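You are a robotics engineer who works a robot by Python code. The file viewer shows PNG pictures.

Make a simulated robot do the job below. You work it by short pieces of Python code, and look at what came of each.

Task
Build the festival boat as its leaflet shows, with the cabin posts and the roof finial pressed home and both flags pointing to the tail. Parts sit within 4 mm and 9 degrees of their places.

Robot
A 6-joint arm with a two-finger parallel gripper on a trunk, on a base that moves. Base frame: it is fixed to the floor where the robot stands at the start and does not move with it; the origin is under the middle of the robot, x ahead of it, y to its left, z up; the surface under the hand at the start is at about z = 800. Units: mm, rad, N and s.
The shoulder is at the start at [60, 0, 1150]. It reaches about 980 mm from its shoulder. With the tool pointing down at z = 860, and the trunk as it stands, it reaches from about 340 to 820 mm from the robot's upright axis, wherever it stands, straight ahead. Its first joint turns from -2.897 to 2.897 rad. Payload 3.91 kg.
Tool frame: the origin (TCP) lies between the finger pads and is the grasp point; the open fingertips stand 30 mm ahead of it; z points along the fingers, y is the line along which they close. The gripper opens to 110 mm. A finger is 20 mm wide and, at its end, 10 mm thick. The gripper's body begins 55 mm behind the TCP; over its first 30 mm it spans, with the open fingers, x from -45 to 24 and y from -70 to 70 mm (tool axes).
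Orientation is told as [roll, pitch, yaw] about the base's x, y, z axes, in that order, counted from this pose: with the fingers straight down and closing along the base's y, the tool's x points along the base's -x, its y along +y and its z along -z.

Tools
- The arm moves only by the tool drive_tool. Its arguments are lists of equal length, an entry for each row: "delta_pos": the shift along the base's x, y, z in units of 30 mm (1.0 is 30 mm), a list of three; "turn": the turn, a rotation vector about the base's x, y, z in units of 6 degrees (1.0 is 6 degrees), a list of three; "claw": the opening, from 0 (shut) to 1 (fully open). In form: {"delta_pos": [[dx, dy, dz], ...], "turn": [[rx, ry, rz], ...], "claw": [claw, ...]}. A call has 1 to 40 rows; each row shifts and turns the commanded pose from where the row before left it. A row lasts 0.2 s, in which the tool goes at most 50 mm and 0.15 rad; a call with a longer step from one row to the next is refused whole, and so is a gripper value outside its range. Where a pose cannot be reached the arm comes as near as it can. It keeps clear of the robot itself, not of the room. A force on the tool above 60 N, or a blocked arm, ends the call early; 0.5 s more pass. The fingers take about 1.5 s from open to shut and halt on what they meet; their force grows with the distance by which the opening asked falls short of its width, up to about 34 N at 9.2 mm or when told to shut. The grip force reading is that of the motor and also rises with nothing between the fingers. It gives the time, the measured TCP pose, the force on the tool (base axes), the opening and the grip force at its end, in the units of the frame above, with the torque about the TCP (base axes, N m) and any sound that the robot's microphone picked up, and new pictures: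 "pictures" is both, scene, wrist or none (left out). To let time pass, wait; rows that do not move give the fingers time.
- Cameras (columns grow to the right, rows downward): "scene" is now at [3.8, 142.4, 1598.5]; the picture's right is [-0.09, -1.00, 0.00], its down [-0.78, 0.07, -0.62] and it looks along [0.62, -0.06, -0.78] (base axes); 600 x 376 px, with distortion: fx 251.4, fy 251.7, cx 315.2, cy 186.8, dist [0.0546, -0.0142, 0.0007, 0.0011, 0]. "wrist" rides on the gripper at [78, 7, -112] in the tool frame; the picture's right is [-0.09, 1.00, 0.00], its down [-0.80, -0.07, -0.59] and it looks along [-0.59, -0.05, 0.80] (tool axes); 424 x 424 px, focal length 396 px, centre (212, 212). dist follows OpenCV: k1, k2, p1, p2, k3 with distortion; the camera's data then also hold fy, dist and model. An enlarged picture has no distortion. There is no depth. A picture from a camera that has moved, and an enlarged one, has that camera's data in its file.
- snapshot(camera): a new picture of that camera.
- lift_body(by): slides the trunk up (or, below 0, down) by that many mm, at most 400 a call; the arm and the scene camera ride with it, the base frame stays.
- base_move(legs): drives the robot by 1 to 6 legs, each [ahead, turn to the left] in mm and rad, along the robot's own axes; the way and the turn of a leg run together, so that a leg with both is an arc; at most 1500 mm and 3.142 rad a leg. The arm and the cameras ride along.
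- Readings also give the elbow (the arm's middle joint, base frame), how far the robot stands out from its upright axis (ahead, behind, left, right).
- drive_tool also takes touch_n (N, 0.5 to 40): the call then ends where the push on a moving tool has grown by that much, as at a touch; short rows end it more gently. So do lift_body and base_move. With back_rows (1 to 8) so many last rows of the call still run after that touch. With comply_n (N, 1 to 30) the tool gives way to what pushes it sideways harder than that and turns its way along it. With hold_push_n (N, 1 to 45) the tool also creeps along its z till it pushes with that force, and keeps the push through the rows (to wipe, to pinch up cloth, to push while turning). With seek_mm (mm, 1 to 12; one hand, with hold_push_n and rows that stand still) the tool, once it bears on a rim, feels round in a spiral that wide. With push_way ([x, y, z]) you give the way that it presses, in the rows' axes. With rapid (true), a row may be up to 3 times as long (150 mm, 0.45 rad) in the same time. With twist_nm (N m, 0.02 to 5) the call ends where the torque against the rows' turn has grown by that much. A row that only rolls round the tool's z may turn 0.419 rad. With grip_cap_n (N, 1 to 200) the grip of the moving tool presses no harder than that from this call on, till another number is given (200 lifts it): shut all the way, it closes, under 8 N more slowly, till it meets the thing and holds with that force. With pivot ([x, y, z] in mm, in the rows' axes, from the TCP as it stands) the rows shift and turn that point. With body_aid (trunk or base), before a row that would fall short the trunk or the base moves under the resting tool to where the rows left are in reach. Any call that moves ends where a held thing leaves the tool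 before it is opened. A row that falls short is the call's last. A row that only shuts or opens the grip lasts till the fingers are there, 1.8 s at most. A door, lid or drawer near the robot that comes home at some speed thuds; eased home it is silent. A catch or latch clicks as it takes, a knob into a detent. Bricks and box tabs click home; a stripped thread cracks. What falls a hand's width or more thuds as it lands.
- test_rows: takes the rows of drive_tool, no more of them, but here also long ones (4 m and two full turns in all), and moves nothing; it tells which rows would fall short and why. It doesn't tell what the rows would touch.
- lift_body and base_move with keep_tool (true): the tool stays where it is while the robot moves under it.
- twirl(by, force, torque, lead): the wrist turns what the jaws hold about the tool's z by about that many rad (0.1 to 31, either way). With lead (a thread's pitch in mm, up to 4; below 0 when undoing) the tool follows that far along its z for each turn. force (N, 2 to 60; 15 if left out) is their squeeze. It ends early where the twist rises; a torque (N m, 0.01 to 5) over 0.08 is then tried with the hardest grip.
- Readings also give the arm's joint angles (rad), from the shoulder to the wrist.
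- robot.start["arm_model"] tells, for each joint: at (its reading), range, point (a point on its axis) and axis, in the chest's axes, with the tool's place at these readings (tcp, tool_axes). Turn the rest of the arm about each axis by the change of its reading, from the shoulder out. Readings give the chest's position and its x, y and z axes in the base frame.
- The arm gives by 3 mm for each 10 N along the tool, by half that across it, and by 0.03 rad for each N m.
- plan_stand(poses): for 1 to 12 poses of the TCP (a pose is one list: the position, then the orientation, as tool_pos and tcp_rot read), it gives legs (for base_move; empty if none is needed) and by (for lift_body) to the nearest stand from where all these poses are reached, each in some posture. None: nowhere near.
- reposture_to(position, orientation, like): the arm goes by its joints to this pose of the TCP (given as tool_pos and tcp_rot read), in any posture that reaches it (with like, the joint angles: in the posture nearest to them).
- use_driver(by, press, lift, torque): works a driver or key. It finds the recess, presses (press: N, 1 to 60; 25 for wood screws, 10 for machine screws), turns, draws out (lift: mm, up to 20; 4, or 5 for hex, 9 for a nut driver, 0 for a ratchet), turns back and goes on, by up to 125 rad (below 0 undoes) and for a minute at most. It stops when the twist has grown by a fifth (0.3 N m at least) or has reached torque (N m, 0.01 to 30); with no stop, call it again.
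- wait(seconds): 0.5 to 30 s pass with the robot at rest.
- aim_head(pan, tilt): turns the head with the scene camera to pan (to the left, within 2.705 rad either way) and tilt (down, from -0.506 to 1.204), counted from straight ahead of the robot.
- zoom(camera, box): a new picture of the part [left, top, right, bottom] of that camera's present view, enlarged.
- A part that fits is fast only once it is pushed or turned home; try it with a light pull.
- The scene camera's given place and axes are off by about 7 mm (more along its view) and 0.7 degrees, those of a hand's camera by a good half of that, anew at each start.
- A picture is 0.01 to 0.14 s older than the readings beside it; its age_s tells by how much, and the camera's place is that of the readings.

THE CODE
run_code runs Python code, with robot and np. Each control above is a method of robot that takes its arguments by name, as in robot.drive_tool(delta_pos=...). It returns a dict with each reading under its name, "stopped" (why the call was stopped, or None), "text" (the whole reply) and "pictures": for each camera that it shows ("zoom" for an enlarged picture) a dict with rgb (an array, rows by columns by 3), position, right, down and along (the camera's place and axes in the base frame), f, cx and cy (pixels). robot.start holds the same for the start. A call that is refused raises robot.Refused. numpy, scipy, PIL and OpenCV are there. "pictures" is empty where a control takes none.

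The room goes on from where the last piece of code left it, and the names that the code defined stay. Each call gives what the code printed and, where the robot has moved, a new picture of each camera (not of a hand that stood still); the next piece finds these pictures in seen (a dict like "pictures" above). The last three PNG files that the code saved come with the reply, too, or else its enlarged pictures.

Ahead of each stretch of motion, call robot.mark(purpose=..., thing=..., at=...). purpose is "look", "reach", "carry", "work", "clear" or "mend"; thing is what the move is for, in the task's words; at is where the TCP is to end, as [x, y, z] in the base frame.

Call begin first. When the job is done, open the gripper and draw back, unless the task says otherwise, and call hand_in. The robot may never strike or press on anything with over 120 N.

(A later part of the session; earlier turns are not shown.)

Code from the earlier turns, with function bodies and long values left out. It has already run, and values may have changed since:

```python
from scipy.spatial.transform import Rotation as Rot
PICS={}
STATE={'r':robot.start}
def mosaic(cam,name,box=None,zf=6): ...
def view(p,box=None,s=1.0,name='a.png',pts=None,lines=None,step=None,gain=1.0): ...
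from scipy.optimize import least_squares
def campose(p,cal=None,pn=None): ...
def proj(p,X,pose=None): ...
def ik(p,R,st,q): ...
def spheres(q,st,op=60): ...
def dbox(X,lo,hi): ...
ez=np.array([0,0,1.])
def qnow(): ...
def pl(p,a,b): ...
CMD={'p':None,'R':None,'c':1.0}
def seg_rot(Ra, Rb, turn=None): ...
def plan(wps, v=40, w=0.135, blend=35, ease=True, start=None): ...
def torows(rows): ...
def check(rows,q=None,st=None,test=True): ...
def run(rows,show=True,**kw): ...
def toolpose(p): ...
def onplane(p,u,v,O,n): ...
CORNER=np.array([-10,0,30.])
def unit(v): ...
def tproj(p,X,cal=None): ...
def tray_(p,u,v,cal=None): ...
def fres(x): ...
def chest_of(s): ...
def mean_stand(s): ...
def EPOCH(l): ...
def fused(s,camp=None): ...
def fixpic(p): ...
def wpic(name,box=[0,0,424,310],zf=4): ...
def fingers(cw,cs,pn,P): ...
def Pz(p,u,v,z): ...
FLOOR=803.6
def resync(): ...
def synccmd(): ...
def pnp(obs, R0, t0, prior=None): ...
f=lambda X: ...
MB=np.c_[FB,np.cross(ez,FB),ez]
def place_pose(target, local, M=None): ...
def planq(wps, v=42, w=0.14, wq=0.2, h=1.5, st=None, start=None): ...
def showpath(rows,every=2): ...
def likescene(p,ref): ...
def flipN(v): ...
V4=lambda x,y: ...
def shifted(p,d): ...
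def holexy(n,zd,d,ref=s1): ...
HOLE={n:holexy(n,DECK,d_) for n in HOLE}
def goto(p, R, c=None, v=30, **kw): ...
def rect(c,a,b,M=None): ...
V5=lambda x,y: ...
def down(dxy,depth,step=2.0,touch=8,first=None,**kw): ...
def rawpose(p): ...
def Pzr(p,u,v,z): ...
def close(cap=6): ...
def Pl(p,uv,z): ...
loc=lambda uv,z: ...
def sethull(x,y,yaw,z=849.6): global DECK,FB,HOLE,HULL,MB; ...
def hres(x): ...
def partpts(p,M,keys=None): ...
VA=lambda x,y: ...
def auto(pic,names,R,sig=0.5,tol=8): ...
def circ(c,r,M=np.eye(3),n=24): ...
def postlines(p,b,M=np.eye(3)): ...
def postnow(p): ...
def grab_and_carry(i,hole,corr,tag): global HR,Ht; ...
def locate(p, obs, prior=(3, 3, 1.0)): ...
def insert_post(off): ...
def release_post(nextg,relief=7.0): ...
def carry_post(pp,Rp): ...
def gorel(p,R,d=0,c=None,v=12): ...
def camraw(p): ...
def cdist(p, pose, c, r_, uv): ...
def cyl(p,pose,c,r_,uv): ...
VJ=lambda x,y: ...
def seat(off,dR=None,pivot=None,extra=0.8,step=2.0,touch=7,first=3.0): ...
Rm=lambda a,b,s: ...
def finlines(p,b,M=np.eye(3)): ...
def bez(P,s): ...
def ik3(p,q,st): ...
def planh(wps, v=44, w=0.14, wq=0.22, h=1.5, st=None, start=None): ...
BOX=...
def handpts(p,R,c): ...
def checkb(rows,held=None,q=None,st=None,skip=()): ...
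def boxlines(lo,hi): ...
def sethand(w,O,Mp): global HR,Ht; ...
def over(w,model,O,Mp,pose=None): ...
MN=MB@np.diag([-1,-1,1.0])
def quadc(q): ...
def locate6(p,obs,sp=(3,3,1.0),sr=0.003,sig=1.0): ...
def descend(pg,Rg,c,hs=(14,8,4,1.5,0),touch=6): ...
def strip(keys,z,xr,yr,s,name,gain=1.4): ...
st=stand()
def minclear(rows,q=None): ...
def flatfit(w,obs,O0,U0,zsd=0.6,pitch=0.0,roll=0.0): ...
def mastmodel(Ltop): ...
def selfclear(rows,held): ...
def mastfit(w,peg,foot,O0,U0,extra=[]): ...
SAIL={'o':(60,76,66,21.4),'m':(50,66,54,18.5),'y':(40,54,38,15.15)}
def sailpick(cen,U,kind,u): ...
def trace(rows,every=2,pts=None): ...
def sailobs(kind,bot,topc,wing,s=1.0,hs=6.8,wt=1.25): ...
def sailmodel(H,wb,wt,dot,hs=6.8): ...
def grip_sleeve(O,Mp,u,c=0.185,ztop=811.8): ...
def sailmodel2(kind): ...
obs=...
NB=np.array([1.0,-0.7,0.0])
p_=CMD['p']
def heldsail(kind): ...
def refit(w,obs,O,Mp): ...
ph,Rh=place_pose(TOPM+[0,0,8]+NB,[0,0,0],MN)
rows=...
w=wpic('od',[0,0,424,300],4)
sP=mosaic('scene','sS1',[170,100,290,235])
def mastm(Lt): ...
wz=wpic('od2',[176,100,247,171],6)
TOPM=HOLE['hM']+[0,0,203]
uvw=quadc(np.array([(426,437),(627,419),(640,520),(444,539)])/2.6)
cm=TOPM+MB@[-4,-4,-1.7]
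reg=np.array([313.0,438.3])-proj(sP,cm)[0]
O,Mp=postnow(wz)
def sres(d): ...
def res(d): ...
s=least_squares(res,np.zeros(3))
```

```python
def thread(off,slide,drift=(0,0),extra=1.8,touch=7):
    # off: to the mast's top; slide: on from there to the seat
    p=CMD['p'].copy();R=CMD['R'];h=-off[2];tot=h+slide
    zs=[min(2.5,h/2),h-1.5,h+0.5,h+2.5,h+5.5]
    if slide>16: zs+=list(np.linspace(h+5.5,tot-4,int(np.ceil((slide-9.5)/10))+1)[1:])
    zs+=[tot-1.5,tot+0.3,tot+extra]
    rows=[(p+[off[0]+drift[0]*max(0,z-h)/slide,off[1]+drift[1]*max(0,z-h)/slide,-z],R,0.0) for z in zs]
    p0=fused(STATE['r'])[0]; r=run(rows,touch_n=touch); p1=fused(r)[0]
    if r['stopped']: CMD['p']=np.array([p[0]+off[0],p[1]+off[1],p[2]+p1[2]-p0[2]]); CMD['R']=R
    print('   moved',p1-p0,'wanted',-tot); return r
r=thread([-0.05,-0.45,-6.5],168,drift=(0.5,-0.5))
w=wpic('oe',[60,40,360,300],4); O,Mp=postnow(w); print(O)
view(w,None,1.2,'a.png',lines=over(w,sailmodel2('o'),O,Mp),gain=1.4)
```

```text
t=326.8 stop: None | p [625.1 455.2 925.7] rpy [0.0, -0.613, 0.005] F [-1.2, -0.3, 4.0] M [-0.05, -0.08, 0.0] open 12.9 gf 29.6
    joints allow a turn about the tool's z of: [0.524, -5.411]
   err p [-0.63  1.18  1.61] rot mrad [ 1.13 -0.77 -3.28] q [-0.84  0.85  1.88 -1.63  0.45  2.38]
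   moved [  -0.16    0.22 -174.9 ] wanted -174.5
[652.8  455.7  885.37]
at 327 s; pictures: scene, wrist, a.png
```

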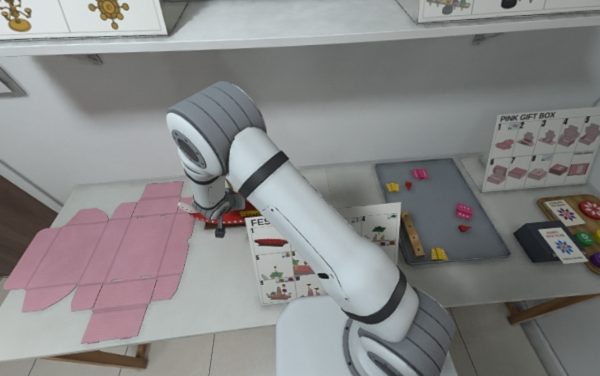

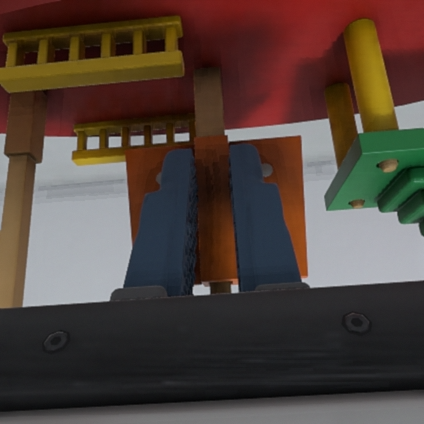

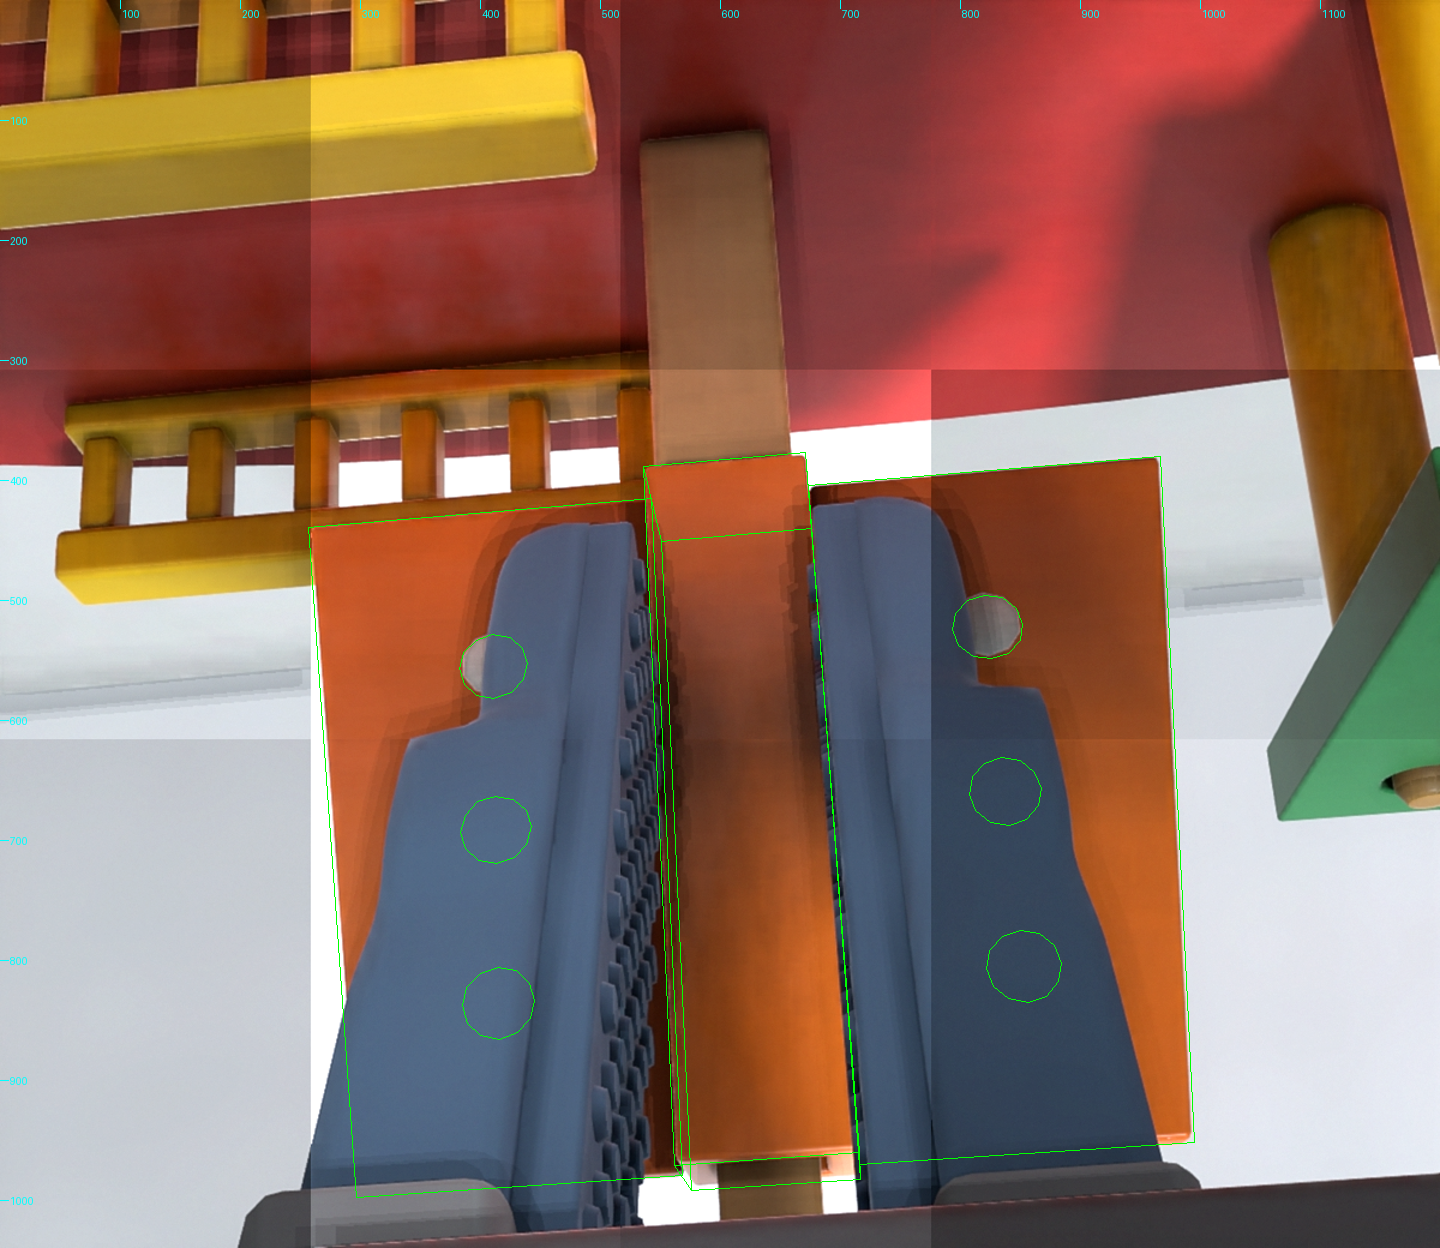

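```python
BOX['mainS']=([644,417,884],[659,495,945])
Os,Us,Rg,pg=sailpick((791.3,-284.2),(-1,0.04,0),'m',19)
pnow=CMD['p'].copy(); Rn=CMD['R']; c=0.24
rel=[(pnow+[0,0,1.5],Rn,c),(pnow+[-0.5,0,1.8],Rn,c)]
s0=(rel[-1][0],Rn,c,qnow())
rows=planh([('l',s0[0]+[-20,0,38],Rn,c,None,None,28),('h',[s0[0]+[-22,0,190],[650,280,1090],[730,-50,1020],[760,-270,980],pg+[0,0,55]],Rg,c,(0.08,0.97)),('l',pg+[0,0,22],Rg,c,None,None,30)],start=s0,w=0.145)
rows=[(p,R,c if i<12 else 0.185) for i,(p,R,c) in enumerate(rows)]
check(rows); checkb(rows); trace(rows[:12],1); mc=minclear(rows)
def boatmin(rows,keys,start=3):
    q=qnow();m=999
    for i,(p,R,c) in enumerate(rows):
        q=ik(p,R,st,q)[0]
        if i>=start:
            S=np.r_[spheres(q,st,c*110),handpts(p,R,c)]; m=min([m]+[(dbox(S[:,:3],*BOX[k])-S[:,3]).min() for k in keys if k in BOX])
    return m
bm=boatmin(rows,('fore','main','head','mainS','foreS')); print('boat',bm)
if min(mc.values())>24 and bm>14:
    robot.mark(purpose='clear',thing='orange sail',at=[float(x) for x in rows[1][0]])
    run(rel+rows[:2],show=False)
    robot.mark(purpose='reach',thing='magenta sail for the main mast',at=[float(x) for x in pg])
    r=run(rows[2:])
    w=wpic('ma',[80,80,360,300],4); sO=mosaic('scene','sO6',[170,130,290,235]); likescene(sO,PICS['sD'])
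    Mp=np.c_[np.cross(ez,Us),ez,Us]
    view(w,None,1.4,'a.png',gain=1.3,lines=over(w,sailmodel2('m'),Os,Mp)); view(sO,None,1.8,'b.png',gain=1.2,lines=over(sO,mastm(203),HOLE['hM'],MB,campose(sO))+over(sO,sailmodel2('o')[:8],HOLE['hM']+[0,0,35],MN,campose(sO)))
```

```text
rows 30 end q [0.69 1.17 1.57 2.25 0.67 0.37] lim 0.56 dq 0.21 err 0.0 minbend 0.45 {'leaf': 36, 'shelf': 42}
  test: every row is in reach
  near: {'cabin': (21, 0), 'table': (32, 29), 'railN': (33, 0), 'main': (6, 0), 'fore': (28, 0), 'mainS': (-1, 0)}
0 [621. 454. 934.] [ 0.57  0.   -0.82] [-1.61  0.45  2.37] {'leaf': 36, 'fore': 28, 'main': 6, 'mainS': -1} 
1 [610. 454. 957.] [ 0.58  0.01 -0.82] [-1.56  0.45  2.32] {'leaf': 44, 'main': 14, 'mainS': 9} 
2 [606. 449. 992.] [ 0.59  0.02 -0.81] [-1.53  0.46  2.3 ] {'main': 15, 'mainS': 29} 
3 [ 609.  435. 1024.] [ 0.59  0.01 -0.81] [-1.42  0.46  2.24] {'fore': 37, 'main': 10} 
4 [ 614.  414. 1042.] [ 0.56 -0.03 -0.83] [-1.23  0.47  2.15] {'fore': 30, 'main': 16} 
5 [ 620.  390. 1053.] [ 0.51 -0.07 -0.86] [-1.05  0.48  2.05] {'fore': 34, 'main': 36} 
6 [ 627.  364. 1060.] [ 0.45 -0.09 -0.89] [-0.88  0.49  1.97] {'fore': 37} 
7 [ 634.  335. 1064.] [ 0.39 -0.1  -0.91] [-0.73  0.5   1.89] {'fore': 44} 
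8 [ 641.  306. 1065.] [ 0.33 -0.1  -0.94] [-0.58  0.51  1.82] {} 
9 [ 648.  276. 1065.] [ 0.28 -0.09 -0.96] [-0.44  0.51  1.75] {} 
10 [ 655.  245. 1063.] [ 0.22 -0.07 -0.97] [-0.31  0.52  1.69] {} 
11 [ 663.  214. 1060.] [ 0.18 -0.04 -0.98] [-0.18  0.53  1.62] {} 
boat 10.4160268537604
at 327 s; pictures: scene, wrist
```

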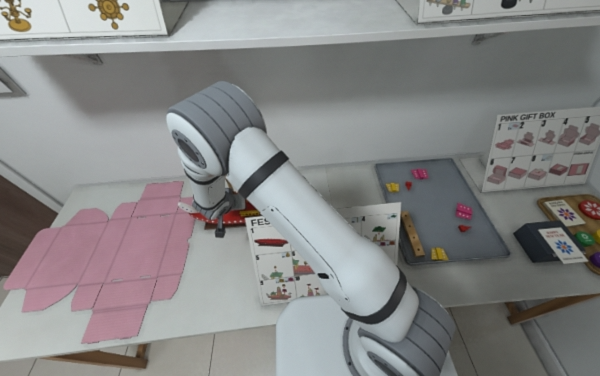

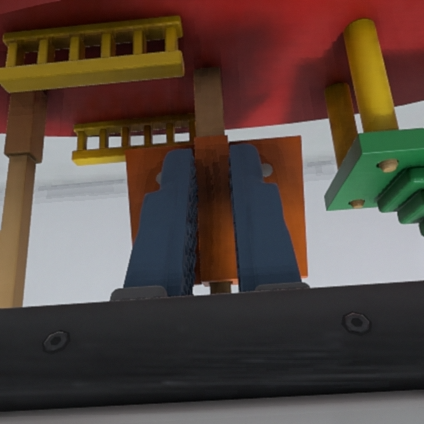

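```python
def leave_near(pg,Rg,cend,back=27,rise=190,via=([645,280,1085],[730,-50,1020]),c=0.24):
    pnow=CMD['p'].copy(); Rn=CMD['R']
    rel=[(pnow+[0,0,1.5],Rn,c),(pnow+[-0.5,0,1.8],Rn,c)]
    s0=(rel[-1][0],Rn,c,qnow())
    rows=planh([('l',s0[0]+[-back,0,38],Rn,c,None,None,28),('h',[s0[0]+[-back-6,0,rise],*via,pg+[-15,0,140],pg+[0,0,55]],Rg,c,(0.08,0.97)),('l',pg+[0,0,22],Rg,c,None,None,30)],start=s0,w=0.145)
    rows=[(p,R,c if i<12 else cend) for i,(p,R,c) in enumerate(rows)]
    check(rows); checkb(rows); mc=minclear(rows); bm=boatmin(rows,('fore','main','head','mainS','foreS')); print('boat',bm)
    return rel,rows,(min(mc.values())>24 and bm>14)
rel,rows,ok=leave_near(pg,Rg,0.185)
if ok:
    robot.mark(purpose='clear',thing='orange sail',at=[float(x) for x in rows[1][0]])
    run(rel+rows[:2],show=False)
    robot.mark(purpose='reach',thing='magenta sail for the main mast',at=[float(x) for x in pg])
    r=run(rows[2:])
    w=wpic('ma',[80,80,360,300],4); sO=mosaic('scene','sO6',[170,130,290,235]); likescene(sO,PICS['sD'])
    Mp=np.c_[np.cross(ez,Us),ez,Us]
    view(w,None,1.4,'a.png',gain=1.3,lines=over(w,sailmodel2('m'),Os,Mp)); view(sO,None,1.8,'b.png',gain=1.2,lines=over(sO,mastm(203),HOLE['hM'],MB,campose(sO))+over(sO,sailmodel2('o')[:8],HOLE['hM']+[0,0,35],MN,campose(sO)))
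```

```text
rows 30 end q [0.69 1.17 1.57 2.25 0.67 0.37] lim 0.55 dq 0.21 err 0.0 minbend 0.45 {'leaf': 35, 'shelf': 43}
  test: every row is in reach
  near: {'cabin': (21, 0), 'table': (32, 29), 'railN': (33, 0), 'main': (7, 0), 'fore': (28, 0), 'mainS': (0, 0)}
boat 19.09525342877032
t=334.0 stop: None | p [ 778.4 -283.9  859.8] rpy [-0.004, 0.954, 3.093] F [0.2, -0.4, -0.5] M [-0.01, 0.01, -0.03] open 20.7 gf 0.0
    joints allow a turn about the tool's z of: [2.618, -3.316]
   err p [-0.07 -0.21  0.1 ] rot mrad [ 2.56  5.82 -5.34] q [0.69 1.17 1.58 2.25 0.67 0.37]
at 334 s; pictures: scene, wrist, a.png, b.png
```

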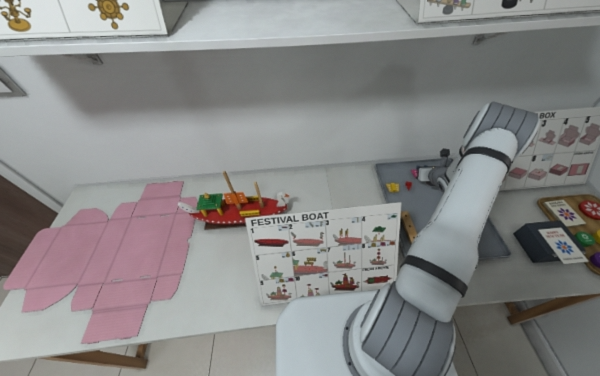

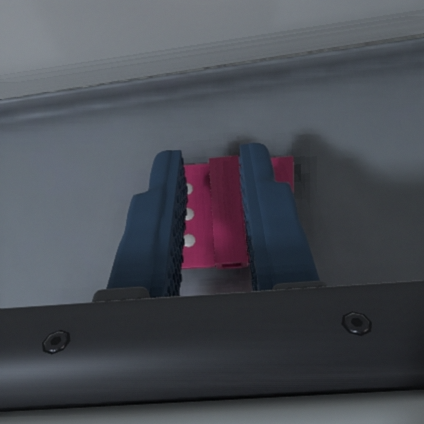

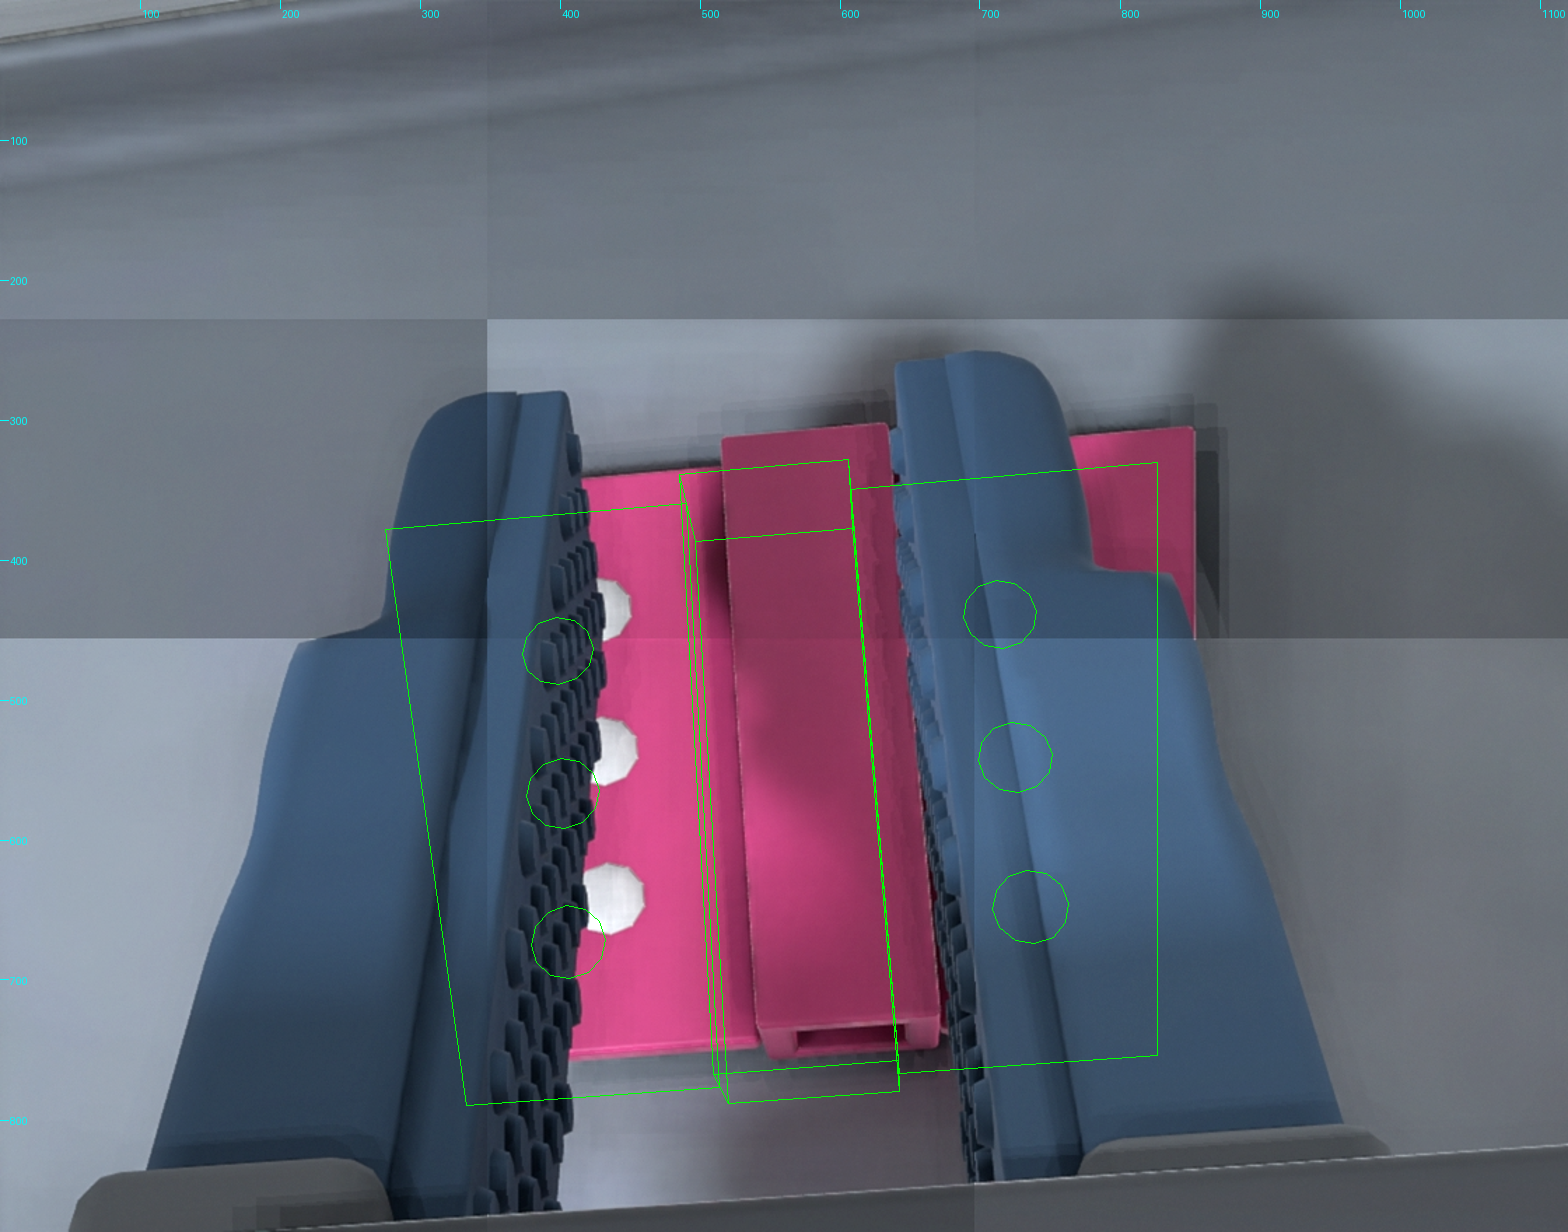

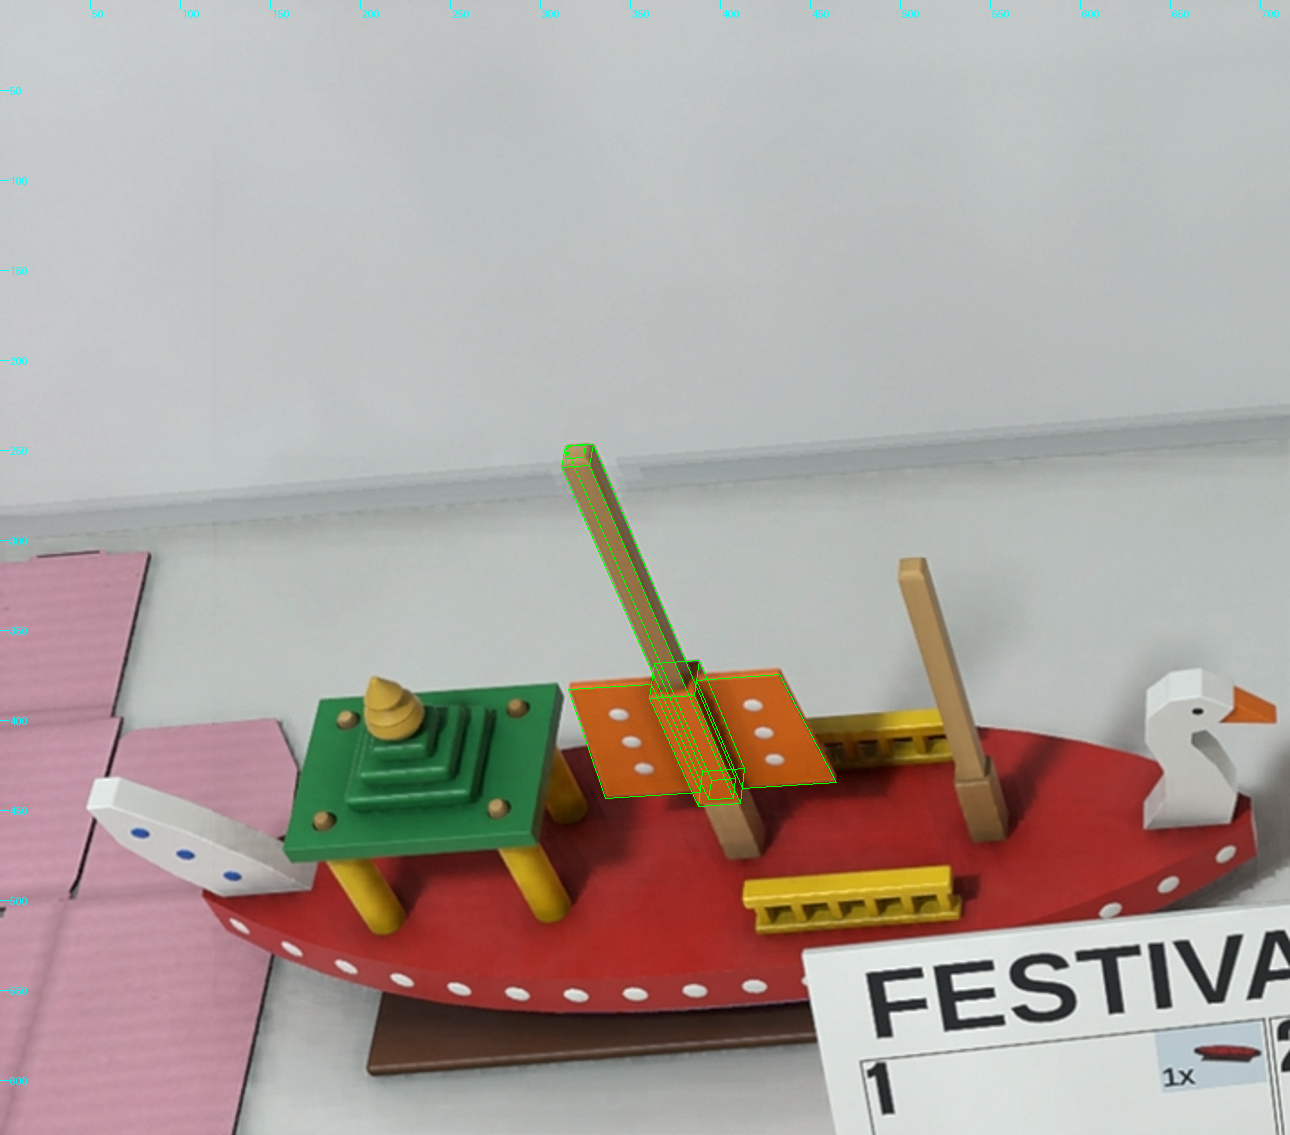

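```python
obs=sailobs('m',[(721,437),(889,422)],[(756,1026),(940,1015)],[None,(1195,426)],1.4,hs=7.0,wt=1.5)
O,Mp=flatfit(w,obs,Os,Us,zsd=0.1); print(O,Mp[:,2])
r=grip_sleeve(O,Mp,19,ztop=812.0)
w=wpic('mc',[100,90,320,300],5); view(w,None,1.4,'a.png',gain=1.3)
```

```text
flatfit [ 3.09 -3.73 -0.02 -0.43] res px [-0.3 -1.2 -0.2 -0.6 -0.3  1.8 -0.2  0.5  0.9 -1. ]
[ 819.37 -288.93  810.58] [-1.    0.04  0.  ]
t=336.4 stop: stopped in row 8: the force on the tool changed by as much as was asked; the commanded pose now lies on the row's line, as far along as the tool got | p [ 782.  -286.5  838. ] rpy [-0.004, 0.964, 3.097] F [0.1, 0.1, 1.1] M [-0.01, -0.03, 0.01] open 20.7 gf 0.1
    joints allow a turn about the tool's z of: [2.618, -3.316] / stopped in row 8: the force on the tool changed by as much as was asked; the commanded pose now lies on the row's line, as far along as the tool got
   err p [0.02 1.2  1.57] rot mrad [ 5.2   1.19 -2.48] q [0.69 1.23 1.53 2.26 0.68 0.36]
   off [0.46 1.18 0.51]
corner [ 800.95 -286.82  812.59] in part frame [-1.29  2.01 18.49]
t=338.3 stop: None | p [ 782.  -286.5  838.1] rpy [-0.003, 0.966, 3.095] F [0.3, 0.0, 1.3] M [0.0, -0.02, 0.02] open 12.6 gf 33.5
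    mean force: [-0.2, 0.28, 1.51] / joints allow a turn about the tool's z of: [2.618, -3.316]
   err p [-0.03 -0.43  0.09] rot mrad [-0.49 -2.18 -1.89] q [0.69 1.23 1.53 2.26 0.68 0.36]
at 338 s; pictures: scene, wrist, a.png
```

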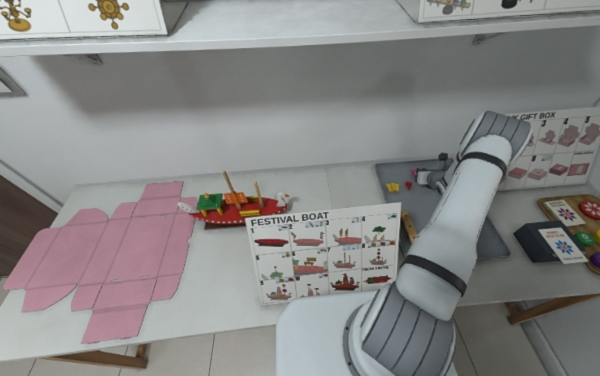

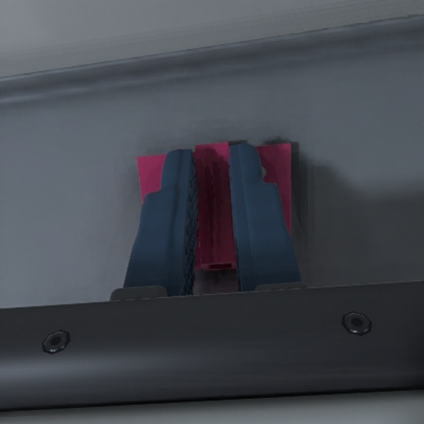

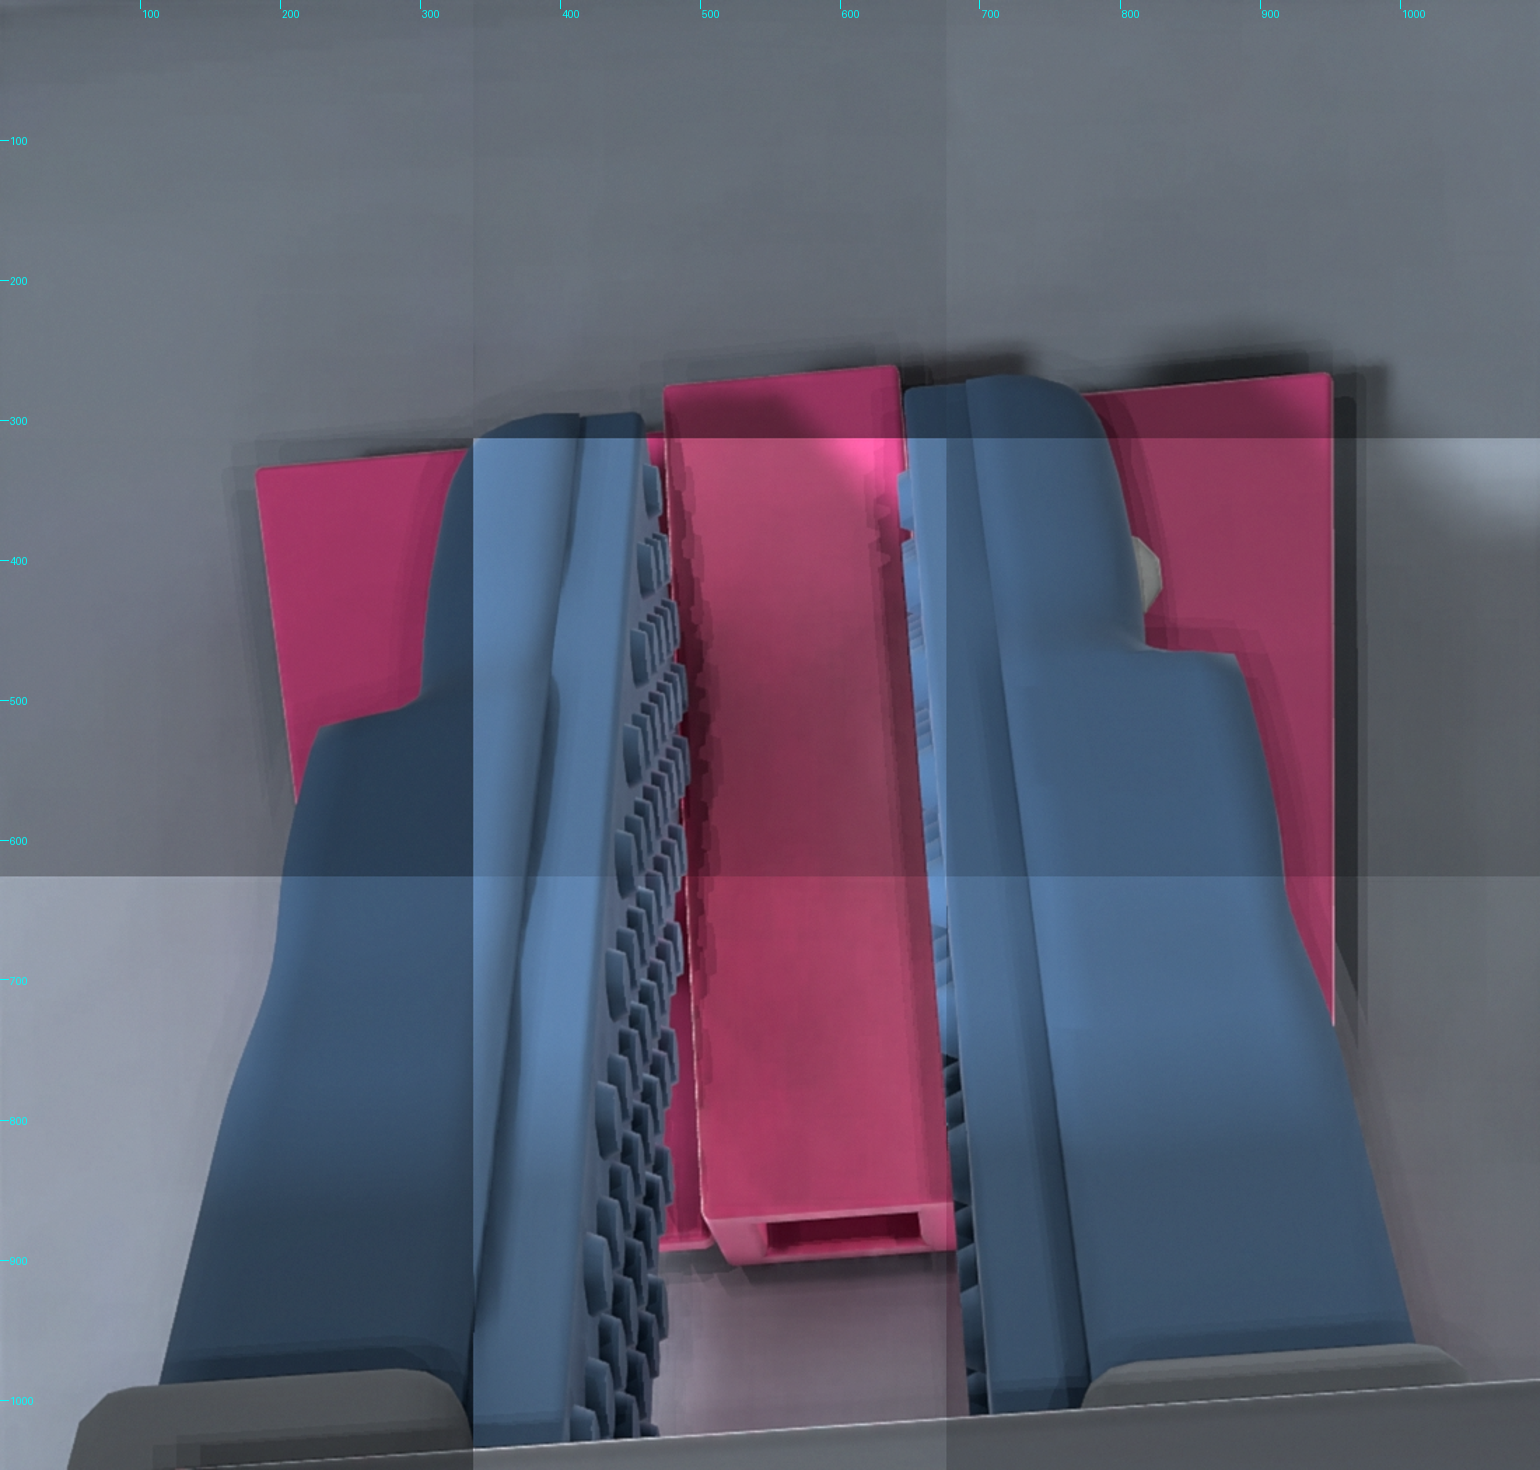

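```python
obs=sailobs('m',[(663,386),(898,364)],[(703,1218),None],[(256,467),(1332,372)],1.4,hs=7.0,wt=1.5)
O,Mp=refit(w,obs,O,Mp)
NB=np.array([0.9,-0.9,0.3])
def carry_near(kind,name):
    global ph,Rh
    ph,Rh=place_pose(TOPM+[0,0,7]+NB,[0,0,0],MN); resync(); p_=CMD['p']
    rows=planh([('l',p_+[-2,0,28],None,0.0,None,None,20),('h',[p_+[-30,20,160],[665,0,1040],[625,330,1140],ph+[0,0,35]],Rh,0.0,(0.03,0.93)),('l',ph,Rh,0.0,None,None,22)],w=0.145)
    check(rows); checkb(rows,heldsail(kind)); assert min(minclear(rows).values())>24
    robot.mark(purpose='carry',thing=name,at=[float(x) for x in ph-[0,0,{'m':115,'y':65}[kind]]])
    return run(rows)
def look_top(name,kind,Lt=203,key='hM',box=[170,100,290,235]):
    global w,wz,sP,O,Mp
    w=wpic(name,[100,90,320,300],5); wz=wpic(name+'z',[176,100,247,171],6); sP=mosaic('scene','s'+name,box); likescene(sP,PICS['sD'])
    O,Mp=postnow(wz); print(O,Rot.from_matrix(Mp@(MN if Mp[0,1]<0 else MB).T).as_rotvec()*1000)
    md=sailmodel2(kind) if kind in SAIL else kind
    view(w,None,0.8,'a.png',lines=over(w,md,*postnow(w))+over(w,mastm(Lt),HOLE[key],MB),gain=1.2)
    view(wz,None,2.6,'b.png',gain=1.5,lines=over(wz,mastm(Lt)[-1:],HOLE[key],MB))
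    c=proj(sP,HOLE[key]+[0,0,Lt])[0]; view(sP,[c[0]-60,c[1]-70,c[0]+80,c[1]+30],10,'c.png',gain=1.3,lines=over(sP,md[6:8],O,Mp,campose(sP)),pts=proj(sP,HOLE[key]+[0,0,Lt]+MB@[-4,-4,-1.7]),step=10)
r=carry_near('m','magenta sail for the main mast'); look_top('md','m')
```

```text
axis z 810.8964901166427
flatfit [-0.5   0.6  -0.01  0.24] res px [-0.6 -1.5  1.4 -0.7  0.1  3.7 -4.3 -1.5  3.  -1.5]
Ht [-0.99  0.12 46.37]
[[ 0.    0.82 -0.57]
 [ 1.   -0.    0.  ]
 [ 0.   -0.57 -0.82]]
rows 30 end q [-0.83  0.52  1.89 -1.    0.53  1.68] lim 0.55 dq 0.19 err 0.0 minbend 0.53 {'shelf': 46}
  test: every row is in reach
  near: {'table': (16, 0), 'main': (18, 29), 'part-table': (6, 0), 'part-main': (7, 29)}
t=344.7 stop: None | p [ 625.2  456.3 1097.1] rpy [0.002, -0.603, 0.007] F [0.1, -0.4, 0.0] M [-0.06, 0.01, 0.05] open 12.6 gf 33.4
    joints allow a turn about the tool's z of: [1.222, -4.712]
   err p [ 0.04  1.69 -0.36] rot mrad [-1.5   2.22  1.25] q [-0.83  0.52  1.88 -0.99  0.53  1.66]
[ 652.73  456.49 1060.01] [-1.25  1.75  0.88]
at 345 s; pictures: scene, wrist, a.png, b.png, c.png
```

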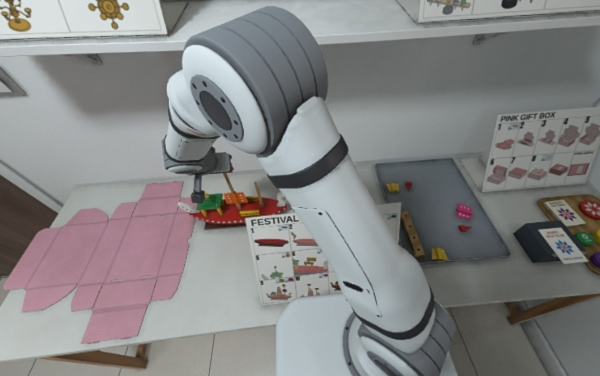

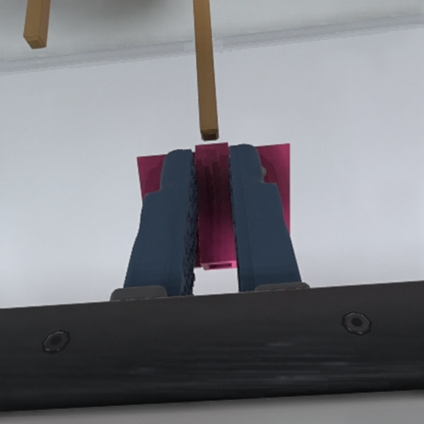

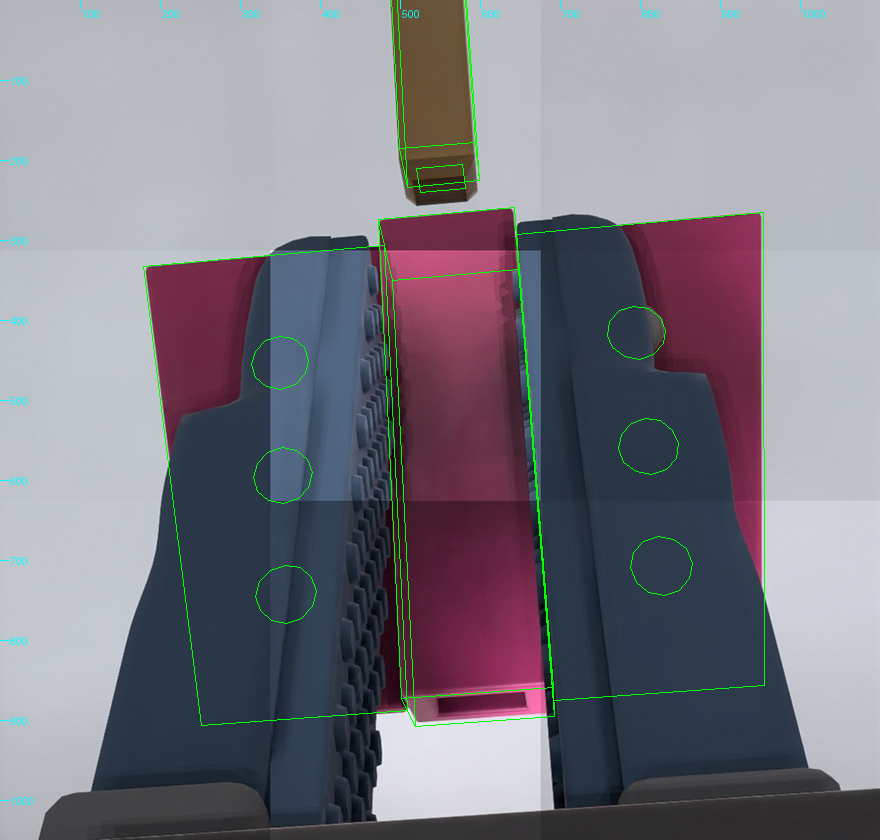

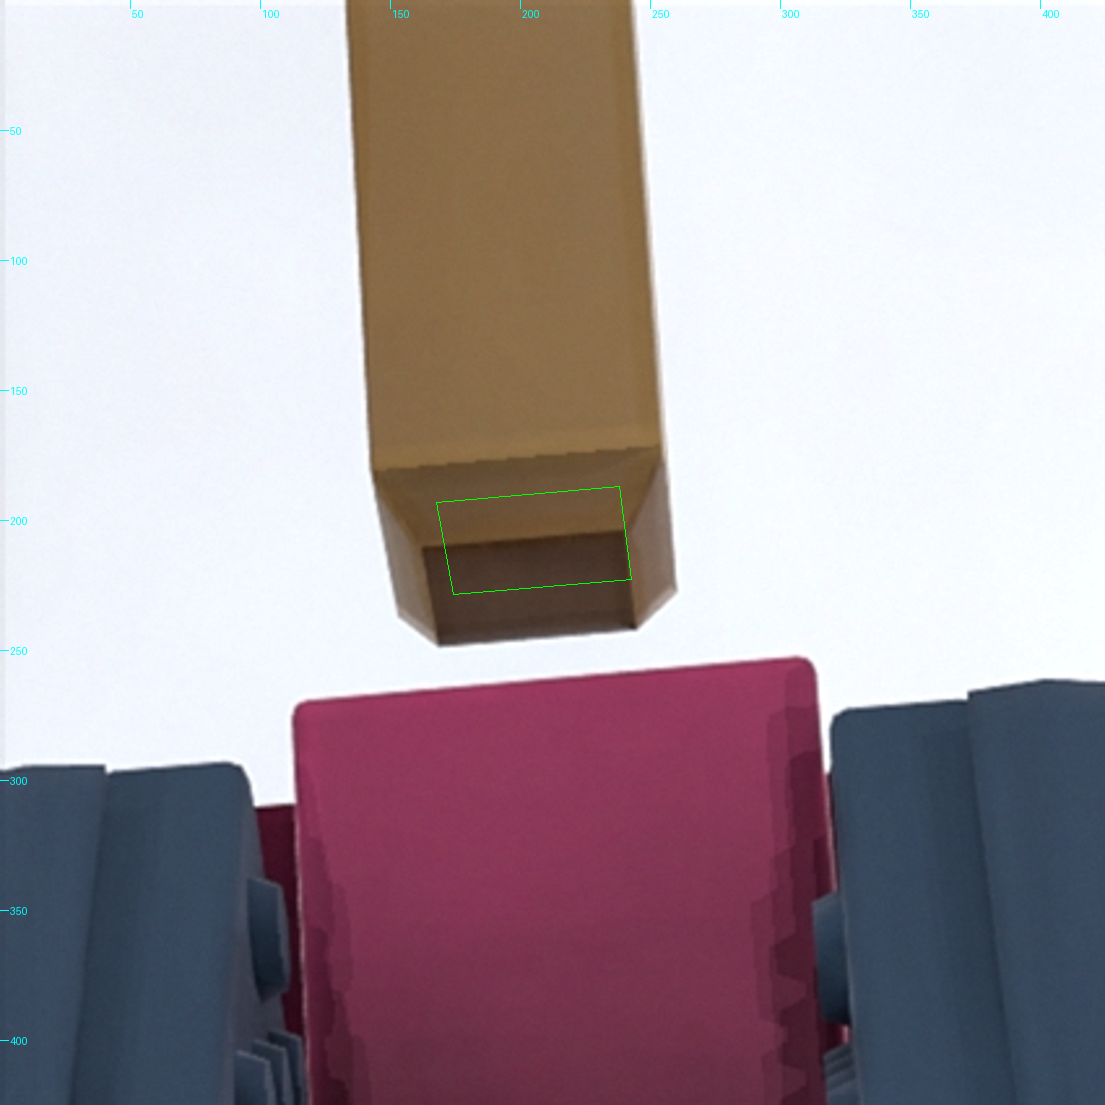

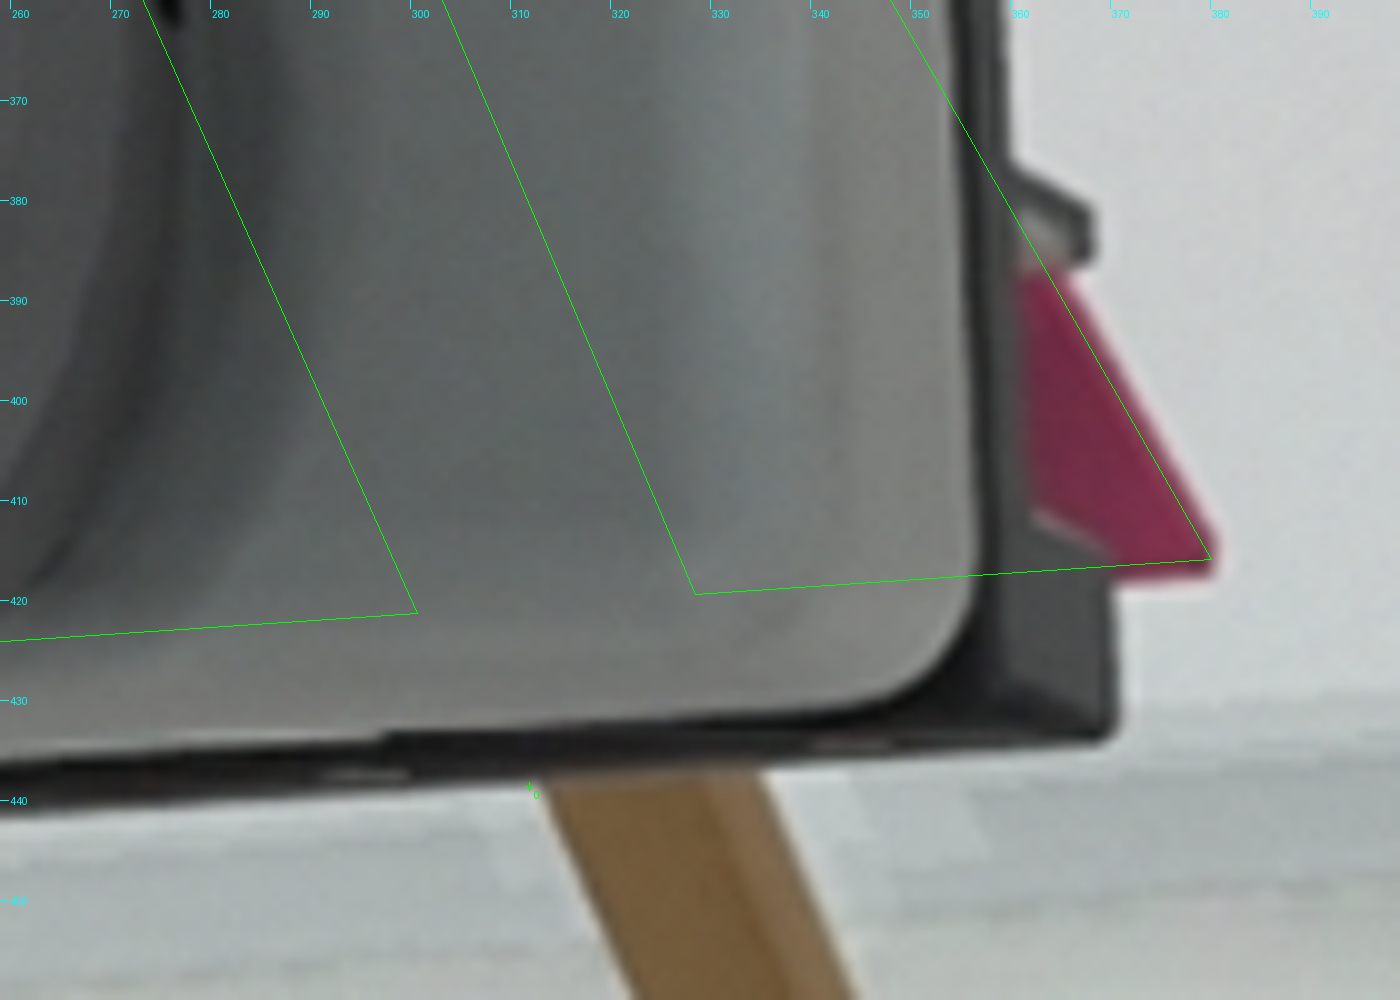

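```python
def topoff(wz,quad,TOP,prior,sd=(0.8,3,0.35)):
    uv=quadc(np.array(quad)/2.6); o,R=rawpose(wz)
    s=least_squares(lambda d:np.r_[proj(wz,TOP,(o+d,R))[0]-uv,(d-prior)/np.array(sd)],np.zeros(3))
    e=postnow(wz)[0]+s.x-TOP; print('shift',s.x,'part minus top',e); return e
e=topoff(wz,[(421,548),(625,529),(637,629),(439,647)],TOPM,np.array([-1.24,0.7,-0.7]))
assert np.abs(e[:2]).max()<1.6
r=thread(-e,108,drift=(0.1,-0.1))
w=wpic('me',[60,40,360,300],4); O,Mp=postnow(w); print(O)
view(w,None,1.2,'a.png',lines=over(w,sailmodel2('m'),O,Mp),gain=1.4)
```

```text
shift [-1.3   0.27 -0.72] part minus top [-0.02  0.82  6.69]
t=350.5 stop: None | p [626.2 455.  982.8] rpy [0.002, -0.607, 0.005] F [-0.7, 0.4, 4.9] M [-0.05, -0.07, -0.01] open 12.6 gf 33.9
    joints allow a turn about the tool's z of: [0.873, -5.061]
   err p [0.91 1.31 1.82] rot mrad [-1.47 -1.78 -0.75] q [-0.83  0.73  1.9  -1.41  0.45  2.14]
   moved [   1.01   -1.26 -114.61] wanted -114.68664420574214
[653.63 455.13 945.69]
at 350 s; pictures: scene, wrist, a.png
```

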